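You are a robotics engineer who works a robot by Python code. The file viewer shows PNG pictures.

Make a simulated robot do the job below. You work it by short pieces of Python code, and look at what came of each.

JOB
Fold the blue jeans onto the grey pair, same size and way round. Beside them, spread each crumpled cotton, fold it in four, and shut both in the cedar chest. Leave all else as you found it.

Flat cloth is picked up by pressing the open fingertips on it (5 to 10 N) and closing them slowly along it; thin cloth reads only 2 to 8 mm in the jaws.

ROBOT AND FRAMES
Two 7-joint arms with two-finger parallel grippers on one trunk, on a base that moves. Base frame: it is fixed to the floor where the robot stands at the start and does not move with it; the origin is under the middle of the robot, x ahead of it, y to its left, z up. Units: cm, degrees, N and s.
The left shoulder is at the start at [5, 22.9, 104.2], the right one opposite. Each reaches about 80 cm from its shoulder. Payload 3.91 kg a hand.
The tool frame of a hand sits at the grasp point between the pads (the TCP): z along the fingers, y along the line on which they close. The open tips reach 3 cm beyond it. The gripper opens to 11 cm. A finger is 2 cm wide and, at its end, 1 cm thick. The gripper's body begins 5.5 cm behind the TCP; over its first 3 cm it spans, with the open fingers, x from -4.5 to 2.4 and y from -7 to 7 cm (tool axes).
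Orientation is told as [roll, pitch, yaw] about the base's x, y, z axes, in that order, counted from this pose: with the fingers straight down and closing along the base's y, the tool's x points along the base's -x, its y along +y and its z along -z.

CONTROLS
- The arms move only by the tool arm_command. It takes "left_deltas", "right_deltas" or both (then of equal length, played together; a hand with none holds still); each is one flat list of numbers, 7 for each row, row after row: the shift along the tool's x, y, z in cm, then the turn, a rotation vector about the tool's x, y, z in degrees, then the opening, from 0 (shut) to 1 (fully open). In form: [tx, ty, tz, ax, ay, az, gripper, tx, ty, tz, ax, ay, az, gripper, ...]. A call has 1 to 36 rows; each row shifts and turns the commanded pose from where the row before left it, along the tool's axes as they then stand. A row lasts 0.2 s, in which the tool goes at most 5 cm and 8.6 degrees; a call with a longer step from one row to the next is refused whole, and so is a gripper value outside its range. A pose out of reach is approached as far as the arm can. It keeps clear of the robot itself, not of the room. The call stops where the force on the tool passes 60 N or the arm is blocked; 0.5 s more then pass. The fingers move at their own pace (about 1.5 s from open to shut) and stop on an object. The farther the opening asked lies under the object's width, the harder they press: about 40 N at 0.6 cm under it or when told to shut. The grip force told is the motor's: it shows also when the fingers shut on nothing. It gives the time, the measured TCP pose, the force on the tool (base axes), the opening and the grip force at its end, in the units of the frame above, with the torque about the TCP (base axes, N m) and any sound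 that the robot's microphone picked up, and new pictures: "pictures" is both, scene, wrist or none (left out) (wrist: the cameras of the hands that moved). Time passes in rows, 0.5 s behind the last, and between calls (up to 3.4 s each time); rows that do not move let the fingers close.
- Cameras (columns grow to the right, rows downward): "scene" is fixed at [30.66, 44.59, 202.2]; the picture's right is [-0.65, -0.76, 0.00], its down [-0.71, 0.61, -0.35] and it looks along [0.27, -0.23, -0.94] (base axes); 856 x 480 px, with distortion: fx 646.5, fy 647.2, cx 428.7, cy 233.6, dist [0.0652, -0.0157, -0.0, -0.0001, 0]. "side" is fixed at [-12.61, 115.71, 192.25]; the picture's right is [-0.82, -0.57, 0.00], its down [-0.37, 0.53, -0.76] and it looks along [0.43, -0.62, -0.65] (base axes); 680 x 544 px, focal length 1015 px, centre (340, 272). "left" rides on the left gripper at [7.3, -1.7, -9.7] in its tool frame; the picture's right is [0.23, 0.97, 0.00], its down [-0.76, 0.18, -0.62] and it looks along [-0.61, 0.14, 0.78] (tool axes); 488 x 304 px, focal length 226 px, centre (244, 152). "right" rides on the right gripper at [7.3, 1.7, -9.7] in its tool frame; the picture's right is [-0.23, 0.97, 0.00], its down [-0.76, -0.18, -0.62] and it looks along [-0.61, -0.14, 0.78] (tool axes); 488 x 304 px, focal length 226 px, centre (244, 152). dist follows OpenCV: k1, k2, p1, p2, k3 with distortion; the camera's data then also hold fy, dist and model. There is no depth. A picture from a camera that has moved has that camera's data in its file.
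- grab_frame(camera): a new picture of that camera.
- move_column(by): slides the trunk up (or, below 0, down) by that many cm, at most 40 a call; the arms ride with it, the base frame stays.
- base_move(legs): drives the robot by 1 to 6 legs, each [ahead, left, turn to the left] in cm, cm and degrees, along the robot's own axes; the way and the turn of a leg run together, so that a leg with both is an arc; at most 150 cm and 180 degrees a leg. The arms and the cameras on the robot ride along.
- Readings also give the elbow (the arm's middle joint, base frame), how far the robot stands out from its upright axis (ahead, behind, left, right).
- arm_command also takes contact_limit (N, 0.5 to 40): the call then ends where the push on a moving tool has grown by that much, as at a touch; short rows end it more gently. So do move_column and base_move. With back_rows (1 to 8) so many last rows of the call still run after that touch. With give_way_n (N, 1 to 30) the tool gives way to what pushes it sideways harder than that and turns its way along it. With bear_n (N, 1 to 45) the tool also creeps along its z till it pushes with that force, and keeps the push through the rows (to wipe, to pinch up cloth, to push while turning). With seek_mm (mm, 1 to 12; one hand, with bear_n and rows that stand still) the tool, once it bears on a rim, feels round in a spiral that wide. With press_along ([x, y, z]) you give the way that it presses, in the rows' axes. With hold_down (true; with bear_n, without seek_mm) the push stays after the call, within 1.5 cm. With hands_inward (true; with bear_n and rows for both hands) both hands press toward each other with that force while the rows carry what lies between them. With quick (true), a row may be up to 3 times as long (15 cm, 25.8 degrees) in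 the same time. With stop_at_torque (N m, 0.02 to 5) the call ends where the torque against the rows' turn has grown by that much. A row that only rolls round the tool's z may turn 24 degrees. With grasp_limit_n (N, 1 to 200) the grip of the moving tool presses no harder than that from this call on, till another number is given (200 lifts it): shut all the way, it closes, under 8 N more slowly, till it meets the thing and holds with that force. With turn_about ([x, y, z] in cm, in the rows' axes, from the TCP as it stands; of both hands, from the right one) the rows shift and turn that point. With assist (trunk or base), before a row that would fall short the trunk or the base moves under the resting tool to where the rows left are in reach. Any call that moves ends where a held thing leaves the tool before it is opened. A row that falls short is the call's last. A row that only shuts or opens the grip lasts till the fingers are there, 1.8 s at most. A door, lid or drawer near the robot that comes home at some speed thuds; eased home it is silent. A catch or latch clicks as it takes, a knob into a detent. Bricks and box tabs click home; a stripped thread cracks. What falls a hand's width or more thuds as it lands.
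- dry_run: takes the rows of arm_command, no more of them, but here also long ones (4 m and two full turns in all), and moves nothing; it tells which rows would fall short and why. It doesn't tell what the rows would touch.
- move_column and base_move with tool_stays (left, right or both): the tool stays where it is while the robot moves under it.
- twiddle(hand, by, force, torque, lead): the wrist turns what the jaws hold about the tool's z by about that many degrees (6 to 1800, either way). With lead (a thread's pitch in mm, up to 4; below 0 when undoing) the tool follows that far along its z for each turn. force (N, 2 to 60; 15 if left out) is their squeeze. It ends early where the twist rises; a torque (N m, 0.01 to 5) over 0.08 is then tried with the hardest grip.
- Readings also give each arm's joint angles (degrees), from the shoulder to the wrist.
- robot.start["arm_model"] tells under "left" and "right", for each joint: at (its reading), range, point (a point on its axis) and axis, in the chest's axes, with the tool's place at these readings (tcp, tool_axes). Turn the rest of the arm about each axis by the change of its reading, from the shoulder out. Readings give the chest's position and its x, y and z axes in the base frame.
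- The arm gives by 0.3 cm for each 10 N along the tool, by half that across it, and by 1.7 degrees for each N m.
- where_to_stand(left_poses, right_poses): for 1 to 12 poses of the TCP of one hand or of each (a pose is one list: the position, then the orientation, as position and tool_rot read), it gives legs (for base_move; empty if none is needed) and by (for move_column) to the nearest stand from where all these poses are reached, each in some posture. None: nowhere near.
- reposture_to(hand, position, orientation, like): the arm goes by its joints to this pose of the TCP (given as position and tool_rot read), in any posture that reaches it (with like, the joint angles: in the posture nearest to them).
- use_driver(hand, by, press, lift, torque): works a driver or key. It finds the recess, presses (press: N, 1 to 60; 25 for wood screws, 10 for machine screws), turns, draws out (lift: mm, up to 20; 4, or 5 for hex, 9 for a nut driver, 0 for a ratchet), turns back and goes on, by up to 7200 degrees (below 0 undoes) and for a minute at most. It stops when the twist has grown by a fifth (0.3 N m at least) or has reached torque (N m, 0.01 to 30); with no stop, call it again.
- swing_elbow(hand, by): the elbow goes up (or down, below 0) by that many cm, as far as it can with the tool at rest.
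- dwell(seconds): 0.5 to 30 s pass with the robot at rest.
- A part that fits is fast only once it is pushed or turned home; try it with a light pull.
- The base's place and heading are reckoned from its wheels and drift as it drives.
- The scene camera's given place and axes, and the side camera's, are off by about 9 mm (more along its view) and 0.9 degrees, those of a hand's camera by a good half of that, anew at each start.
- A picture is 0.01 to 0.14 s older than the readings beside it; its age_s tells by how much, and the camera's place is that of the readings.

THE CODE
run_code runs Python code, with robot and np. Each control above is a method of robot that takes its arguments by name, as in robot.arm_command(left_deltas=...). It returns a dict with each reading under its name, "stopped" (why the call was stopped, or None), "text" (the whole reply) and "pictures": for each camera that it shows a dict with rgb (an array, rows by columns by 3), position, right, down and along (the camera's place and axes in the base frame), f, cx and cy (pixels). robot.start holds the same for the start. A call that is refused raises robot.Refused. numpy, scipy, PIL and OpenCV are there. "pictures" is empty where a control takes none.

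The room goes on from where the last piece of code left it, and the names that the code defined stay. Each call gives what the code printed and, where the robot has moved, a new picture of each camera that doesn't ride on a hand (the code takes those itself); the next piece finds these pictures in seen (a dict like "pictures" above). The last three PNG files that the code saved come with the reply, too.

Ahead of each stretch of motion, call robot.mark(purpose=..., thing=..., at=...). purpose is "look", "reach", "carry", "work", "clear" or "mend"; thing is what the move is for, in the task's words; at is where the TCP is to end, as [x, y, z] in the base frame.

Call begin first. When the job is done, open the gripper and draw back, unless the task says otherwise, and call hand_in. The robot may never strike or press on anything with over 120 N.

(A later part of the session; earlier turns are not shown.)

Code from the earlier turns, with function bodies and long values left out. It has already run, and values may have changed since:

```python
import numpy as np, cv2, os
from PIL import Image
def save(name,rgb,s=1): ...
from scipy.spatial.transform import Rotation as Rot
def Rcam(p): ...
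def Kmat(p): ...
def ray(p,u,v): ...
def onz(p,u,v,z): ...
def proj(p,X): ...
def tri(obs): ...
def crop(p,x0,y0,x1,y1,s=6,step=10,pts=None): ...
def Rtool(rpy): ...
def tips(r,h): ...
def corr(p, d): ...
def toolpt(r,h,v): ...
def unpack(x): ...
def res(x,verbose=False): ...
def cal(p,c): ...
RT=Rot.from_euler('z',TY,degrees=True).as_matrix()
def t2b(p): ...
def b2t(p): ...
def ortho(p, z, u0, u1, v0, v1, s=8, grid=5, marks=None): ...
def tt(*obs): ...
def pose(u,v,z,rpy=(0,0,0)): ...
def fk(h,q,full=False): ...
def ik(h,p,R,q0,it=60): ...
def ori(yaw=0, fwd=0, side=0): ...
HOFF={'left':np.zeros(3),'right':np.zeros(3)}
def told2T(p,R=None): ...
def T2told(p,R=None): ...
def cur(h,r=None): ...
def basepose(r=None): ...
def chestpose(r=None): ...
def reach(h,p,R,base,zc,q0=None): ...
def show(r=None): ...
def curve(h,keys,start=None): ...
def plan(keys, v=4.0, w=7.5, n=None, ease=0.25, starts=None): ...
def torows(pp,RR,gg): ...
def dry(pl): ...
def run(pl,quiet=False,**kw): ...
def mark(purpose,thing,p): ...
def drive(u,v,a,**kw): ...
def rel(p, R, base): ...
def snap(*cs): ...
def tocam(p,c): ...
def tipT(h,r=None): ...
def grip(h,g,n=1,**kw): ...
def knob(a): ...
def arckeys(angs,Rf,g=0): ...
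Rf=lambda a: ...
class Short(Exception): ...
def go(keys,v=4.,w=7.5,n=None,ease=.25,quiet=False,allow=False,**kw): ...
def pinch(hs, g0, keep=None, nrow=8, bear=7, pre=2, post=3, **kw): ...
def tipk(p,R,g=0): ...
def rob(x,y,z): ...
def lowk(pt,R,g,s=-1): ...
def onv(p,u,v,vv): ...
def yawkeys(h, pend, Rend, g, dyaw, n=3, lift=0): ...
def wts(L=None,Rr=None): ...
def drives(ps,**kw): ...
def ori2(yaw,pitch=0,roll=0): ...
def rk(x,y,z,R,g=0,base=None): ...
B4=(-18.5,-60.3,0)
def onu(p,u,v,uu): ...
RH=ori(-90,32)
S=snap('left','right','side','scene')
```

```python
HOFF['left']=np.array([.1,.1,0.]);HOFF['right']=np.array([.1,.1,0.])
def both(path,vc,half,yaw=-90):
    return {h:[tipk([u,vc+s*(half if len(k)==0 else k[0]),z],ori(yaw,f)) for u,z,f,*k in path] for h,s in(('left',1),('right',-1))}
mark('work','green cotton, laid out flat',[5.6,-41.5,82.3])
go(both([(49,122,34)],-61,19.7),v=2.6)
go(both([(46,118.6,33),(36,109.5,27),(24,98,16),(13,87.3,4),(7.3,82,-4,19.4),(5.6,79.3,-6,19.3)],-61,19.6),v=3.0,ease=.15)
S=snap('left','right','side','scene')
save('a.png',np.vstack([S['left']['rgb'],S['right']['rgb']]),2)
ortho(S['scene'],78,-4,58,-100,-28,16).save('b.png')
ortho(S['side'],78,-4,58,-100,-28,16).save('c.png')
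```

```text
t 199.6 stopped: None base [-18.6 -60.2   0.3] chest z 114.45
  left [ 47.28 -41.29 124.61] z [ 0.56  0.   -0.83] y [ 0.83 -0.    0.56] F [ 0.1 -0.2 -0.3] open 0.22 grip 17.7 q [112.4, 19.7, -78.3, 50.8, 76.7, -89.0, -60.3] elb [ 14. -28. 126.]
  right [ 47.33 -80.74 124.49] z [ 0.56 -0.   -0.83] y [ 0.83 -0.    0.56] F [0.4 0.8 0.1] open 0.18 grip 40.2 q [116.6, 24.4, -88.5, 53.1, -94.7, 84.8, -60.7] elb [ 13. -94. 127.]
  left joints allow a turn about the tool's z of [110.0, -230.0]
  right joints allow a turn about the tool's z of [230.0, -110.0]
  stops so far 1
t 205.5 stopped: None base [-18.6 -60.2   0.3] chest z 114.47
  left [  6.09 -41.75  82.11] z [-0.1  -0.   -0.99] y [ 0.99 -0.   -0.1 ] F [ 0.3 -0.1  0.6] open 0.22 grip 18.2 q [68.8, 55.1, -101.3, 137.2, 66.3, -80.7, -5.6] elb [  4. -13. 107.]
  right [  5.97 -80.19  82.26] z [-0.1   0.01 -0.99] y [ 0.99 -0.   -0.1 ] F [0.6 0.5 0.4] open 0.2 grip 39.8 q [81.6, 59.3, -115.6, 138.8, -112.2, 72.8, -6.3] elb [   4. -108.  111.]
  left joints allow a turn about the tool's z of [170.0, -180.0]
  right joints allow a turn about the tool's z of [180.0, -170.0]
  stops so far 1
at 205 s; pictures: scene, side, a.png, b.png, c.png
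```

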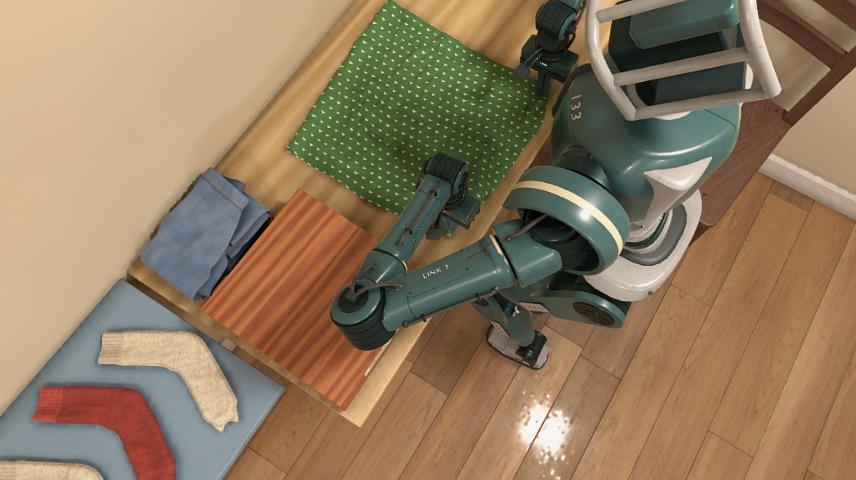

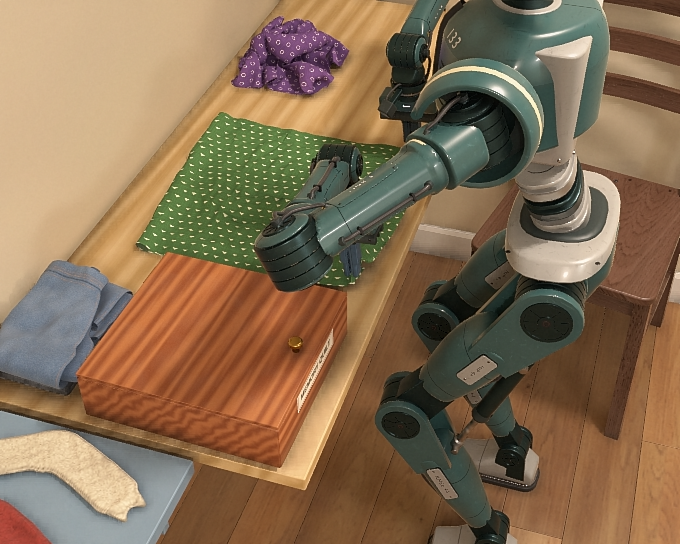

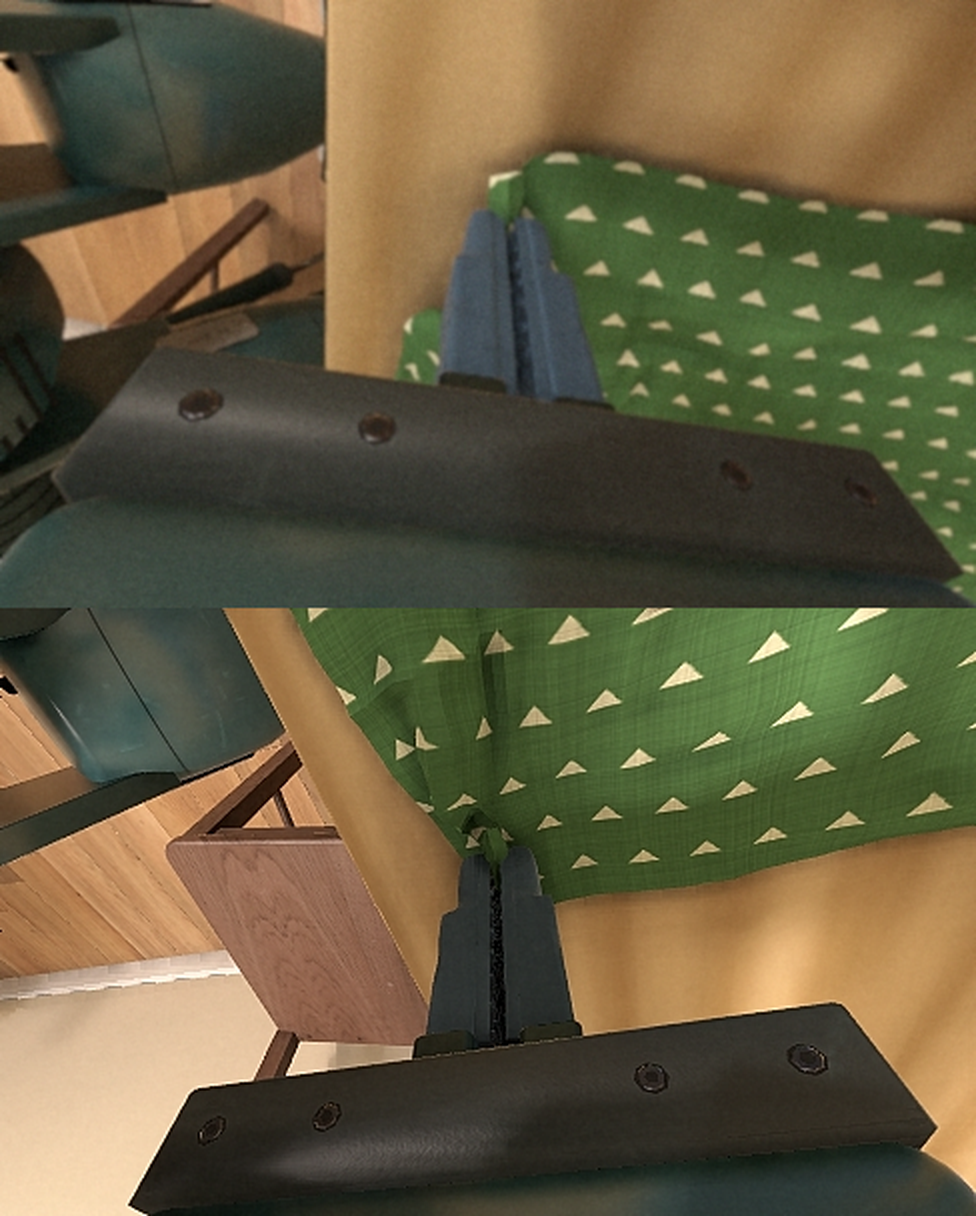

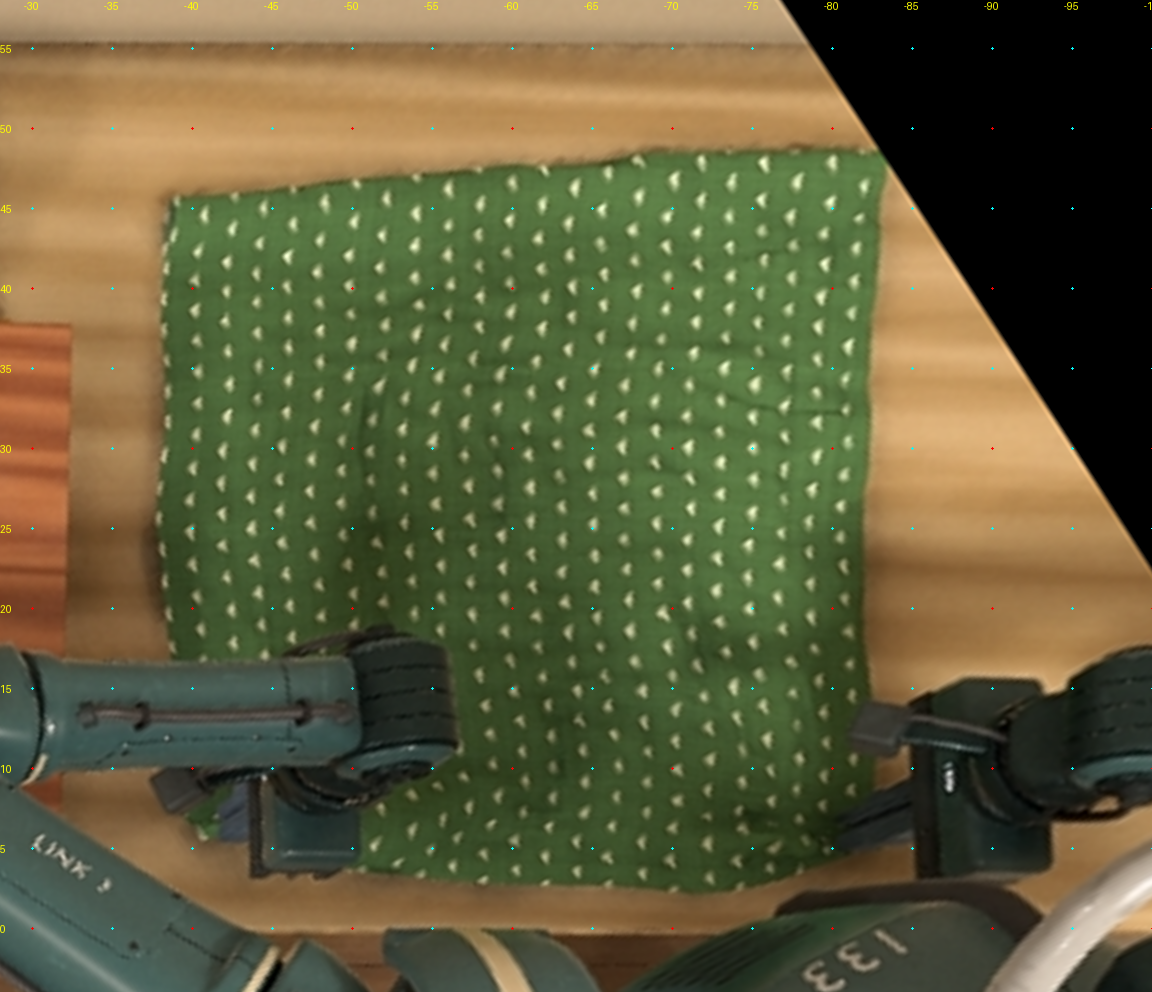

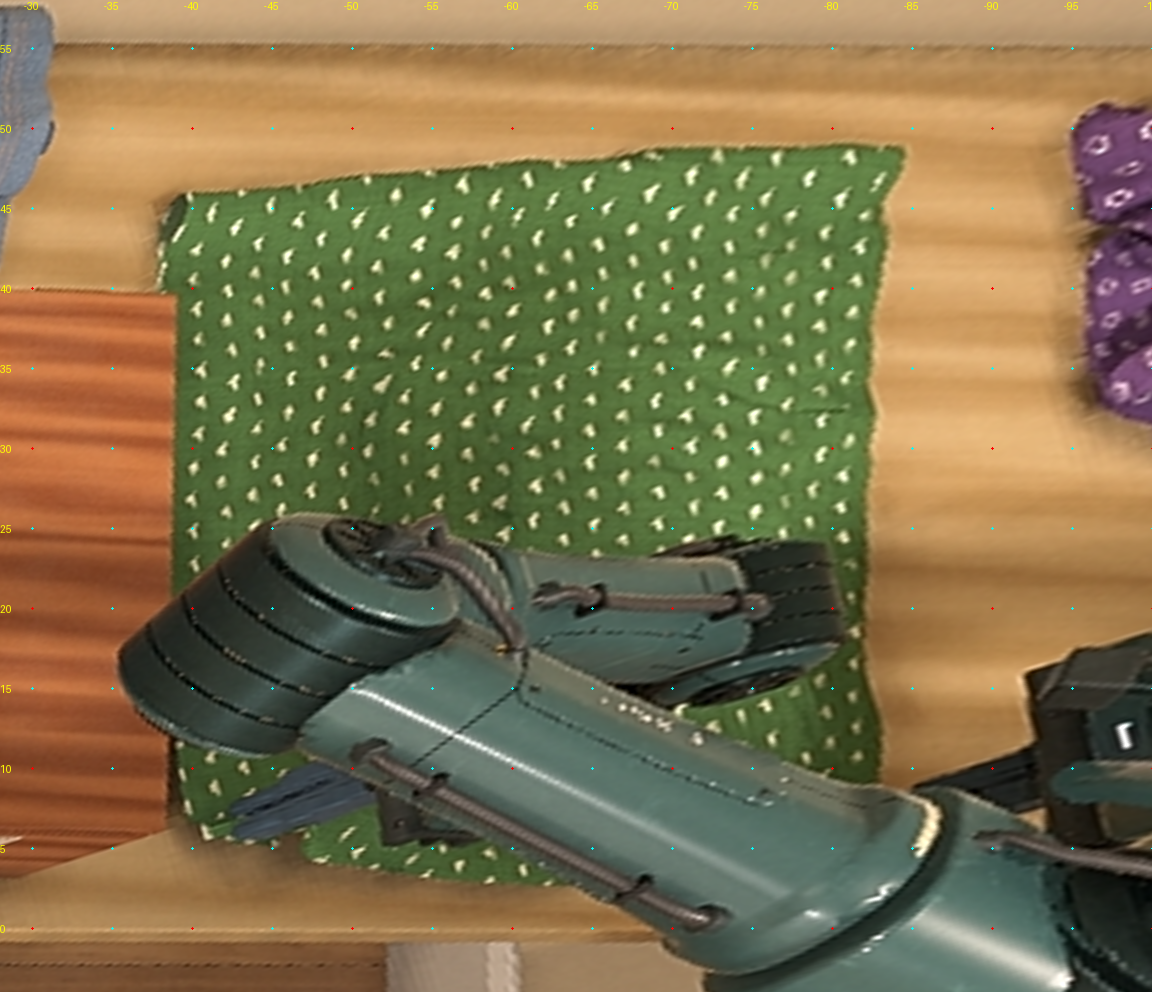

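```python
import inspect
show()
P=snap('left','right','scene','side')
print(type(P))
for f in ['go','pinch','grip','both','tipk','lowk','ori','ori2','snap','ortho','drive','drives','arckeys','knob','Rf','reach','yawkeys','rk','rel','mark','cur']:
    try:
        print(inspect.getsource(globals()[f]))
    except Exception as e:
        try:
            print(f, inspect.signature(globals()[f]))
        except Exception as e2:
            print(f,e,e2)
```

```text
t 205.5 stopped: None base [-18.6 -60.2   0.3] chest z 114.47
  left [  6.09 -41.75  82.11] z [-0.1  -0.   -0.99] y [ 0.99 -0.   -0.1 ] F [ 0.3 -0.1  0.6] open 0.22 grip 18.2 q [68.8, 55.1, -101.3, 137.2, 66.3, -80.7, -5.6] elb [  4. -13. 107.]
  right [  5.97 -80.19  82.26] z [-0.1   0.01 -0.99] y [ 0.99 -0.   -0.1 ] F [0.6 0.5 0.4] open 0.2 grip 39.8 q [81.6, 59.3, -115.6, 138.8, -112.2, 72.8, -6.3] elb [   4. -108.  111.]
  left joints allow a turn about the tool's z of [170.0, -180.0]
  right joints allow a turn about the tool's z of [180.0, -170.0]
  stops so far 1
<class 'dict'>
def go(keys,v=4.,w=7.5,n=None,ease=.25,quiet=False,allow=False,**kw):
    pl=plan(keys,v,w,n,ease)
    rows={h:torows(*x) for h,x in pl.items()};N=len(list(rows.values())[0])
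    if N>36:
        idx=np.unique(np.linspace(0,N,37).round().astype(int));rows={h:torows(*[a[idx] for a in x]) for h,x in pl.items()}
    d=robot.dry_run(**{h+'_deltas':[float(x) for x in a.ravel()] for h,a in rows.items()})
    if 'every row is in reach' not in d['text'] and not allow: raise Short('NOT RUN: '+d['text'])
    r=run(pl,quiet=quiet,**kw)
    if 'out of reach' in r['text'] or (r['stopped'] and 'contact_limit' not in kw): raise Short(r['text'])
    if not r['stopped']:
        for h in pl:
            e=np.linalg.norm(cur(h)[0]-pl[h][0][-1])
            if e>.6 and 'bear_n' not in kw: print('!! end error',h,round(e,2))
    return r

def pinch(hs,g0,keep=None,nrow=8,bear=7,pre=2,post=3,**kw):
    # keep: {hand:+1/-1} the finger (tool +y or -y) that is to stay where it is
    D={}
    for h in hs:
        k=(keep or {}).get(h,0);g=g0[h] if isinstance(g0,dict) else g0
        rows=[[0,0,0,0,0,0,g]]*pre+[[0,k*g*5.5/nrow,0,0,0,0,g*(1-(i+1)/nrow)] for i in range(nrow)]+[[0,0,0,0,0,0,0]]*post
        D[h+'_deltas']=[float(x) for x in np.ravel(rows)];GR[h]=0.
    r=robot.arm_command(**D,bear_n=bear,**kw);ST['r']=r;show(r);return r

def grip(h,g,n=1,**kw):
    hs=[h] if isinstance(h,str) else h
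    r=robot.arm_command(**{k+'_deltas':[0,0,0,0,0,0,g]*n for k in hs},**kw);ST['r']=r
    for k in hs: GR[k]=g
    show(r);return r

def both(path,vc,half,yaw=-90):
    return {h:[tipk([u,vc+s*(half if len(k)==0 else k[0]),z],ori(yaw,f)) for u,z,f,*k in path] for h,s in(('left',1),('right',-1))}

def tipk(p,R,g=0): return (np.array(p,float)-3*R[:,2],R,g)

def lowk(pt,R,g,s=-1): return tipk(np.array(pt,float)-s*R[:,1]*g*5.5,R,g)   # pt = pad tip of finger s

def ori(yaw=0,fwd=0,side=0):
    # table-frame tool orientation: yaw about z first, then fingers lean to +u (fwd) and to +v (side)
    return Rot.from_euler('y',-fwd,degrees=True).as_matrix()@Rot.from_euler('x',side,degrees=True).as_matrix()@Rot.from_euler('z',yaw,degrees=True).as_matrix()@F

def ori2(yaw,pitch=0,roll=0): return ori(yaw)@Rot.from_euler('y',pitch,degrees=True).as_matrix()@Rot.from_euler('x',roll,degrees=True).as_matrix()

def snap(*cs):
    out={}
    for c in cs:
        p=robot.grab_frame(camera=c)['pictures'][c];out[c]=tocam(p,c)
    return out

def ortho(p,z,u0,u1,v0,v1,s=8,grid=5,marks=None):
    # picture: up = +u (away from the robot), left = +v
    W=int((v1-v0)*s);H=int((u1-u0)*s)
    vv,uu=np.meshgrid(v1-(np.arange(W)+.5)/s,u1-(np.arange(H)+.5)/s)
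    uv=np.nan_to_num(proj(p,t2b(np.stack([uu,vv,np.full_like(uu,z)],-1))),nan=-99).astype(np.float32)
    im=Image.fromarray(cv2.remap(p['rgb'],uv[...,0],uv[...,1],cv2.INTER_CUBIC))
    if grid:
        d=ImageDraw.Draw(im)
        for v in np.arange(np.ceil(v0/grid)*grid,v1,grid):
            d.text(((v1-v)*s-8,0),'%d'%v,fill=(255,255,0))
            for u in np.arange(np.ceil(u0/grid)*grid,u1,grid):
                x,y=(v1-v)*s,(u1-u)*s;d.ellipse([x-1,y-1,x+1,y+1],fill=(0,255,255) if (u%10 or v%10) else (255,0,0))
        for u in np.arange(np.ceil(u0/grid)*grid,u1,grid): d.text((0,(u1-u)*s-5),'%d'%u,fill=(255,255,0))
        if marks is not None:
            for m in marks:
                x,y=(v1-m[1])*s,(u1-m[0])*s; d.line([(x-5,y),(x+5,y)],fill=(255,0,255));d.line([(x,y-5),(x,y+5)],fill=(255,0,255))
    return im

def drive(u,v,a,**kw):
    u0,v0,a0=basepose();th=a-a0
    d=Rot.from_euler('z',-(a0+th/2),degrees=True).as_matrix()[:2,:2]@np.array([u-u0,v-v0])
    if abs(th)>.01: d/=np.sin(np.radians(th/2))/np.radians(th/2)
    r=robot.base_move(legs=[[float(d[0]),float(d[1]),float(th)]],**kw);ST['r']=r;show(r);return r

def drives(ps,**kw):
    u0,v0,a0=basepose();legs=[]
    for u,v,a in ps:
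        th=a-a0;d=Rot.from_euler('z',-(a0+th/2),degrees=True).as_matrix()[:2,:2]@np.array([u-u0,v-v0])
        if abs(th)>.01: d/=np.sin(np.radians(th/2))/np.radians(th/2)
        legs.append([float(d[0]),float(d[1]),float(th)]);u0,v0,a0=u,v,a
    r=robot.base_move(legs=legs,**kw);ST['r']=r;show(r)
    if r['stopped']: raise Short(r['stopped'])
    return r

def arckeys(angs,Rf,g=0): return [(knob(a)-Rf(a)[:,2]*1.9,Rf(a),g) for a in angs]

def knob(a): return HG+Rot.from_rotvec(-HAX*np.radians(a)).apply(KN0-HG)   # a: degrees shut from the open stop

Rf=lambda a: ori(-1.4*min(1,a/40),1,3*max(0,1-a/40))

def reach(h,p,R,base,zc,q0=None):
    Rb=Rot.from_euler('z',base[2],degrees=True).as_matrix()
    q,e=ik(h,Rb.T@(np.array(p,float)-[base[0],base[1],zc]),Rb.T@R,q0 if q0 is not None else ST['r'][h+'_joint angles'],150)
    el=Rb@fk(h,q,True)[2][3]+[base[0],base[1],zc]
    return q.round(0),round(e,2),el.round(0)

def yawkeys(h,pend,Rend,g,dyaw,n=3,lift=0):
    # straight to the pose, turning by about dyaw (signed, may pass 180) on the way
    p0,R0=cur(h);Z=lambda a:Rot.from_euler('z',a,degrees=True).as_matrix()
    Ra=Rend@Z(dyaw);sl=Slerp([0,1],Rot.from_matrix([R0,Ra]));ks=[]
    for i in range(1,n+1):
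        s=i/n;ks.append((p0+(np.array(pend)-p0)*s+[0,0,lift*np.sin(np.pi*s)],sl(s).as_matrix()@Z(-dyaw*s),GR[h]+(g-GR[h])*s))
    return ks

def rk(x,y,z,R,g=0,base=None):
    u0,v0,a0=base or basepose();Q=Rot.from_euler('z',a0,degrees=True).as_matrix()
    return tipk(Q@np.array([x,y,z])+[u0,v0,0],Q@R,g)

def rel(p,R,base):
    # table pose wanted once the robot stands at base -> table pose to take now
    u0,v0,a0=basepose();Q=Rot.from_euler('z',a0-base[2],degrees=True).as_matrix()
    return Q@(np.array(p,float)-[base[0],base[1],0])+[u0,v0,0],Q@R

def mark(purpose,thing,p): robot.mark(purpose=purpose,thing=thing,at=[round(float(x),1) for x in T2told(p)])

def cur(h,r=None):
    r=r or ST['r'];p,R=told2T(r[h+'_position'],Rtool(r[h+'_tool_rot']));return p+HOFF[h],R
at 205 s; pictures: none, as the robot has not moved
```

```python
ortho(P['scene'],77.8,-10,60,-135,5,s=8).save('a.png')
save('b.png',P['side']['rgb'],2)
save('c.png',P['scene']['rgb'],2)
```

```text
at 205 s; pictures: a.png, b.png, c.png
```

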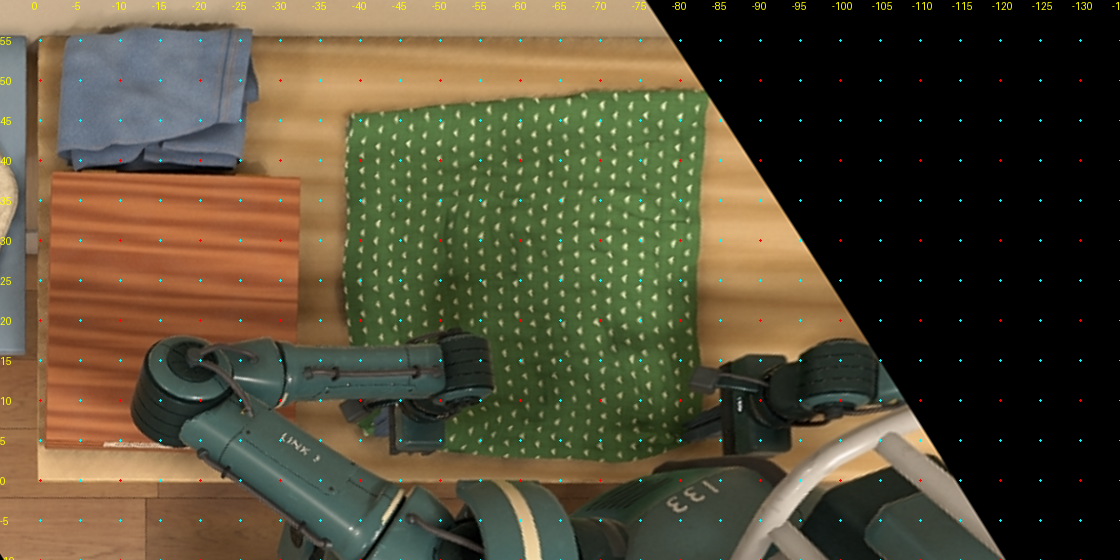

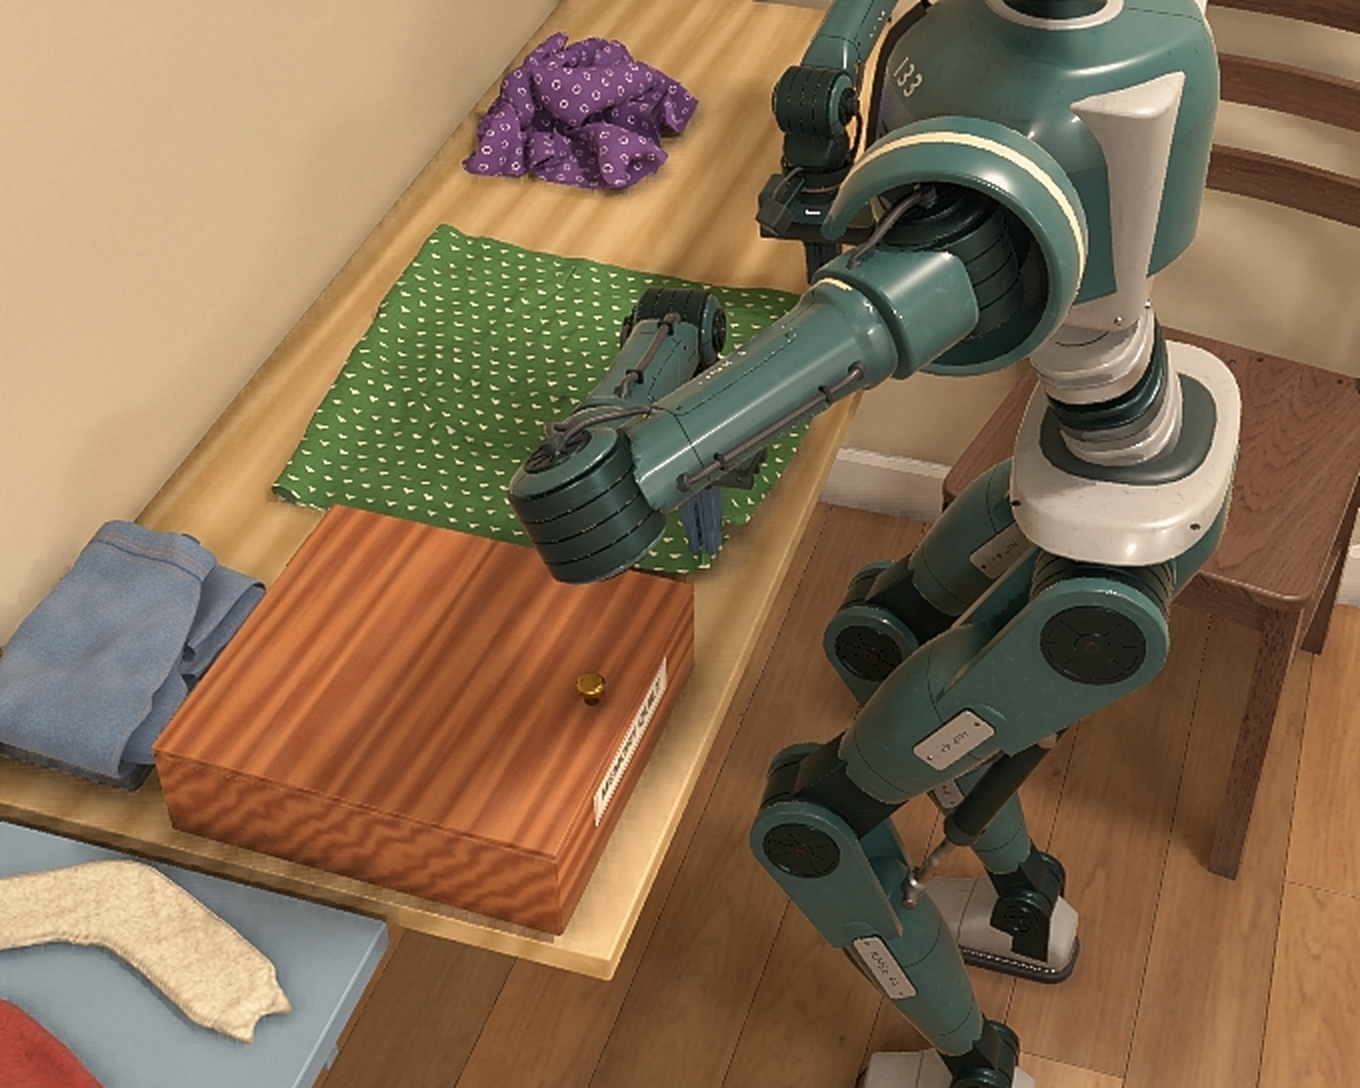

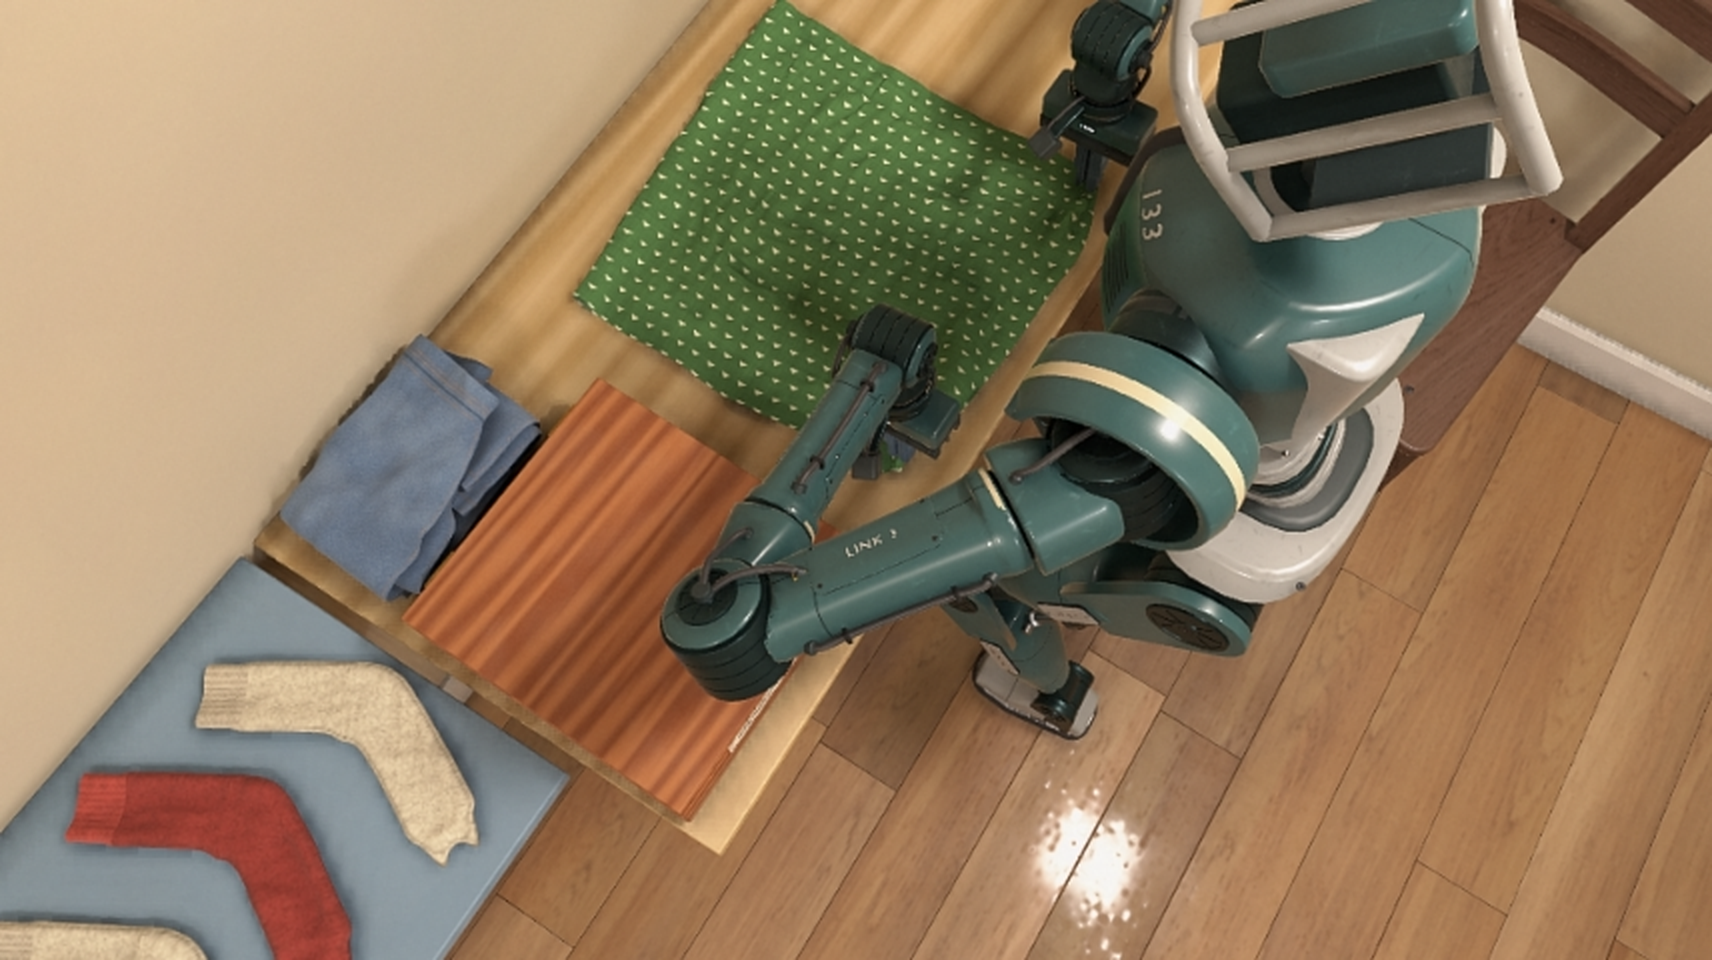

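```python
im=np.hstack([P['left']['rgb'],P['right']['rgb']]);save('a.png',im,2)
a=ortho(P['scene'],77.8,35,56,-50,-30,s=25,grid=2);b=ortho(P['side'],77.8,35,56,-50,-30,s=25,grid=2)
c=ortho(P['scene'],77.8,35,56,-92,-72,s=25,grid=2);d=ortho(P['side'],77.8,35,56,-92,-72,s=25,grid=2)
Image.fromarray(np.vstack([np.hstack([np.array(a),np.array(c)]),np.hstack([np.array(b),np.array(d)])])).save('b.png')
bp=basepose();print(bp)
for zc in (114.4,110,106):
  for h,p in (('left',(42.6,-41.3,81.2)),('right',(45.6,-80.6,81.2))):
    for R,n in((ori(-90),'-90'),(ori(0),'0'),(ori2(0,15),'0 p15'),(ori2(0,-15),'0 p-15')):
        print(zc,h,n,R[:,2].round(2),reach(h,np.array(p)+[0,0,-3]-3*R[:,2],R,bp,zc))
```

```text
(np.float64(-18.629557713343814), np.float64(-60.216377169381346), np.float64(0.3000000000000007))
114.4 left -90 [ 0.  0. -1.] (array([ 76.,  17., -92.,  43.,  85., -77., -63.]), 0.01, array([ 16., -30., 107.]))
114.4 left 0 [ 0.  0. -1.] (array([ 75.,  17., -87.,  43.,  81., -78.,  26.]), 0.01, array([ 15., -30., 107.]))
114.4 left 0 p15 [-0.26  0.   -0.97] (array([ 77.,   5., -92.,  17.,  92., -88.,  12.]), 2.1, array([ 16., -37., 107.]))
114.4 left 0 p-15 [ 0.26  0.   -0.97] (array([ 71.,  28., -86.,  67.,  66., -68.,  42.]), 0.0, array([ 13., -24., 105.]))
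114.4 right -90 [ 0.  0. -1.] (array([  78.,    7., -101.,   19.,  -82.,   75.,  -78.]), 0.01, array([ 17., -85., 108.]))
114.4 right 0 [ 0.  0. -1.] (array([  78.,    7., -102.,   19.,  -81.,   75., -168.]), 0.01, array([ 17., -85., 108.]))
114.4 right 0 p15 [-0.26  0.   -0.97] (array([  79.,    6., -103.,   16.,  -77.,   84., -166.]), 4.63, array([ 17., -84., 108.]))
114.4 right 0 p-15 [ 0.26  0.   -0.97] (array([  83.,   24., -108.,   57.,  -93.,   56., -143.]), 0.0, array([ 15., -94., 110.]))
110 left -90 [ 0.  0. -1.] (array([ 80.,  19., -91.,  48.,  86., -81., -61.]), 0.0, array([ 16., -29., 105.]))
110 left 0 [ 0.  0. -1.] (array([ 79.,  19., -87.,  48.,  82., -83.,  29.]), 0.0, array([ 16., -29., 104.]))
110 left 0 p15 [-0.26  0.   -0.97] (array([ 81.,   4., -91.,  16.,  92., -93.,  12.]), 1.47, array([ 17., -37., 105.]))
110 left 0 p-15 [ 0.26  0.   -0.97] (array([ 75.,  30., -85.,  71.,  69., -72.,  43.]), 0.0, array([ 13., -23., 103.]))
110 right -90 [ 0.  0. -1.] (array([  83.,   12., -101.,   30.,  -82.,   78.,  -72.]), 0.01, array([ 17., -88., 106.]))
110 right 0 [ 0.  0. -1.] (array([  84.,   12., -102.,   30.,  -81.,   78., -162.]), 0.01, array([ 17., -88., 106.]))
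110 right 0 p15 [-0.26  0.   -0.97] (array([  82.,    6., -102.,   16.,  -77.,   89., -166.]), 4.03, array([ 17., -84., 106.]))
110 right 0 p-15 [ 0.26  0.   -0.97] (array([  87.,   27., -107.,   61.,  -93.,   61., -142.]), 0.0, array([ 15., -95., 108.]))
106 left -90 [ 0.  0. -1.] (array([ 84.,  21., -90.,  51.,  87., -85., -60.]), 0.0, array([ 16., -28., 103.]))
106 left 0 [ 0.  0. -1.] (array([ 83.,  21., -86.,  51.,  84., -86.,  30.]), 0.0, array([ 16., -28., 102.]))
106 left 0 p15 [-0.26  0.   -0.97] (array([ 84.,   4., -91.,  15.,  92., -97.,  11.]), 1.16, array([ 17., -37., 103.]))
106 left 0 p-15 [ 0.26  0.   -0.97] (array([ 79.,  31., -85.,  74.,  71., -76.,  43.]), 0.0, array([ 13., -23., 101.]))
106 right -90 [ 0.  0. -1.] (array([  88.,   15., -101.,   35.,  -82.,   81.,  -70.]), 0.02, array([ 17., -89., 104.]))
106 right 0 [ 0.  0. -1.] (array([  88.,   15., -101.,   35.,  -81.,   81., -160.]), 0.0, array([ 17., -89., 104.]))
106 right 0 p15 [-0.26  0.   -0.97] (array([  86.,    6., -101.,   16.,  -77.,   93., -166.]), 3.68, array([ 17., -84., 103.]))
106 right 0 p-15 [ 0.26  0.   -0.97] (array([  91.,   28., -105.,   64.,  -92.,   65., -142.]), 0.0, array([ 15., -96., 106.]))
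at 205 s; pictures: a.png, b.png
```

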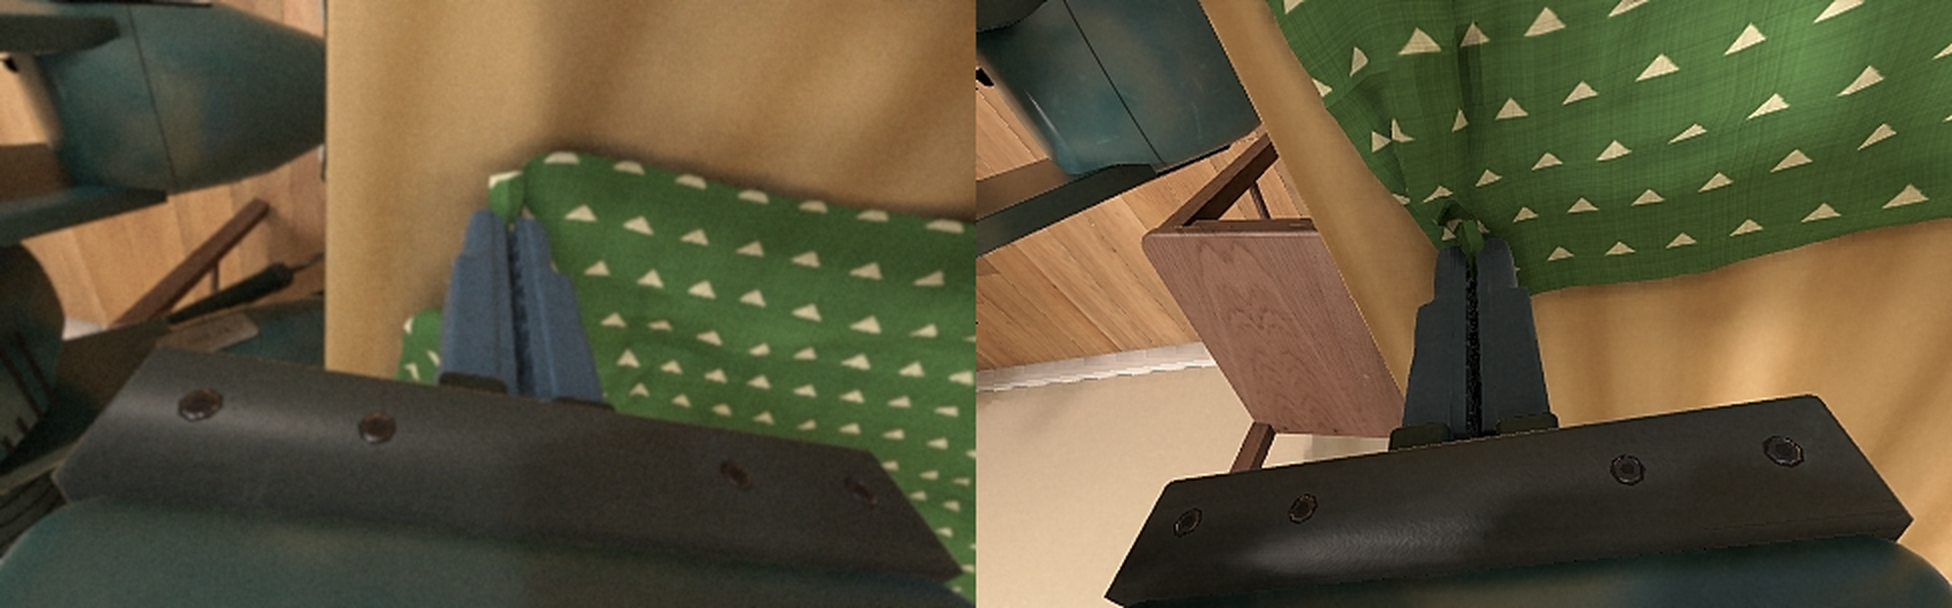

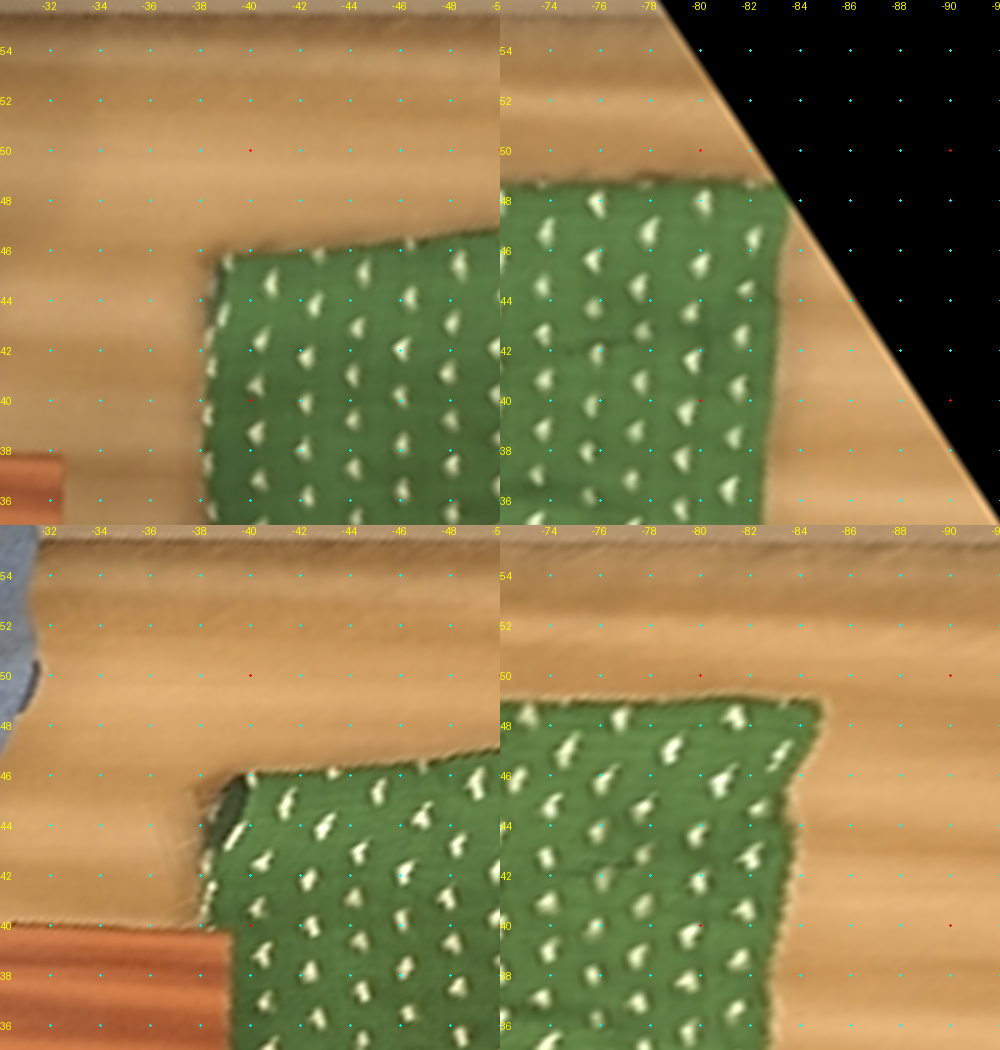

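```python
R=ori(-90)
mark('clear','green cotton',(5,-41.7,86))
K={}
for h,um,vm in(('left',24.5,-40.2),('right',26.8,-80.4)):
    p,R0=cur(h);t=p+3*R0[:,2]
    K[h]=[tipk(t+[-.7,0,0],R0,.14),tipk(t+[-1.5,0,.2],R0,.3),tipk(t+[-1.2,0,4],ori(-90,-5),.32)]
go(K,v=1.2,ease=.15)
mark('reach','green cotton',(24.5,-40.2,92))
K={h:[tipk([12,(vm+cur(h)[0][1])/2,88],ori(-90,-2),.3),tipk([um,vm,89],R,.29)] for h,um,vm in(('left',24.5,-40.2),('right',26.8,-80.4))}
go(K,v=4)
P=snap('left','right','scene','side')
ortho(P['scene'],77.8,-4,56,-92,-30,s=14).save('a.png')
a=ortho(P['left'],77.8,-4,56,-58,-30,s=16,grid=2);b=ortho(P['right'],77.8,-4,56,-96,-68,s=16,grid=2)
Image.fromarray(np.hstack([np.array(a),np.array(b)])).save('b.png')
ortho(P['side'],77.8,-4,56,-92,-30,s=14).save('c.png')
```

```text
Traceback (most recent call last):
  File "code67", line 7, in <module>
    go(K,v=1.2,ease=.15)
    ~~^^^^^^^^^^^^^^^^^^
  File "code18", line 9, in go
    if 'every row is in reach' not in d['text'] and not allow: raise Short('NOT RUN: '+d['text'])
                                                               ^^^^^^^^^^^^^^^^^^^^^^^^^^^^^^^^^^
Short: NOT RUN: right hand would fall short: row 5, 6 (row 5: joint 4 at its end (1 is at the shoulder); short by 0.7 cm and 0.0 degrees; the last pose is in reach with the trunk moved by 5.0 cm; with assist the robot looks for a place from which the rows are in reach)
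at 205 s; pictures: scene, side
```

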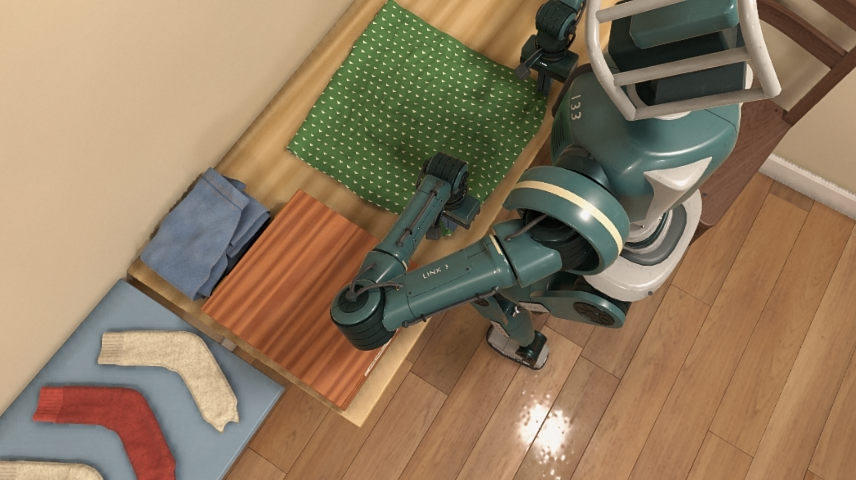

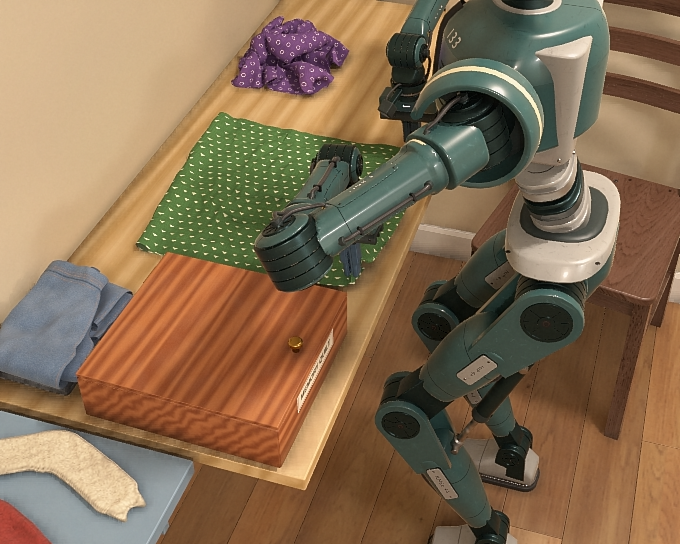

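```python
mark('clear','green cotton',(5,-41.7,86))
K={}
for h in('left','right'):
    p,R0=cur(h);t=p+3*R0[:,2]
    K[h]=[tipk(t+[-.6,0,0],ori(-90,-7),.14),tipk(t+[-1.2,0,.3],ori(-90,-9),.3),tipk(t+[-.8,0,4],ori(-90,-11),.32)]
go(K,v=1.2,ease=.15)
mark('reach','green cotton',(24.5,-40.2,92))
K={h:[tipk([12,(vm+cur(h)[0][1])/2,88],ori(-90,-6),.3),tipk([um,vm,89],R,.29)] for h,um,vm in(('left',24.5,-40.2),('right',26.8,-80.4))}
go(K,v=4)
P=snap('left','right','scene','side')
ortho(P['scene'],77.8,-4,56,-92,-30,s=14).save('a.png')
a=ortho(P['left'],77.8,-4,56,-58,-30,s=16,grid=2);b=ortho(P['right'],77.8,-4,56,-96,-68,s=16,grid=2)
Image.fromarray(np.hstack([np.array(a),np.array(b)])).save('b.png')
ortho(P['side'],77.8,-4,56,-92,-30,s=14).save('c.png')
```

```text
t 207.0 stopped: None base [-18.6 -60.2   0.3] chest z 114.46
  left [  5.56 -41.74  86.02] z [-0.19 -0.   -0.98] y [ 0.98 -0.   -0.19] F [ 0.2 -0.2 -0.1] open 3.36 grip 0.0 q [73.1, 55.9, -96.7, 138.7, 78.9, -84.8, -7.0] elb [  4. -12. 109.]
  right [  5.42 -80.19  86.29] z [-0.18 -0.   -0.98] y [ 0.98  0.   -0.18] F [0.3 0.5 0.1] open 3.36 grip 0.0 q [86.6, 60.3, -111.1, 140.5, -99.3, 78.1, -9.4] elb [   4. -109.  113.]
  left joints allow a turn about the tool's z of [160.0, -180.0]
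  right joints allow a turn about the tool's z of [180.0, -160.0]
  stops so far 1
t 209.1 stopped: None base [-18.6 -60.2   0.3] chest z 114.4
  left [ 24.55 -40.2   92.05] z [-0.  0. -1.] y [ 1. -0. -0.] F [-0.1  0.   0. ] open 3.36 grip 0.0 q [85.2, 48.2, -90.2, 109.3, 85.8, -87.6, -29.3] elb [  8. -15. 112.]
  right [ 26.9  -80.44  91.76] z [-0.01  0.   -1.  ] y [ 1.   -0.   -0.01] F [0.4 0.2 0.1] open 3.36 grip 0.2 q [94.3, 47.6, -102.2, 104.3, -89.0, 80.6, -33.2] elb [   9. -104.  116.]
  left joints allow a turn about the tool's z of [140.0, -200.0]
  right joints allow a turn about the tool's z of [200.0, -130.0]
  stops so far 1
at 209 s; pictures: scene, side, a.png, b.png, c.png
```

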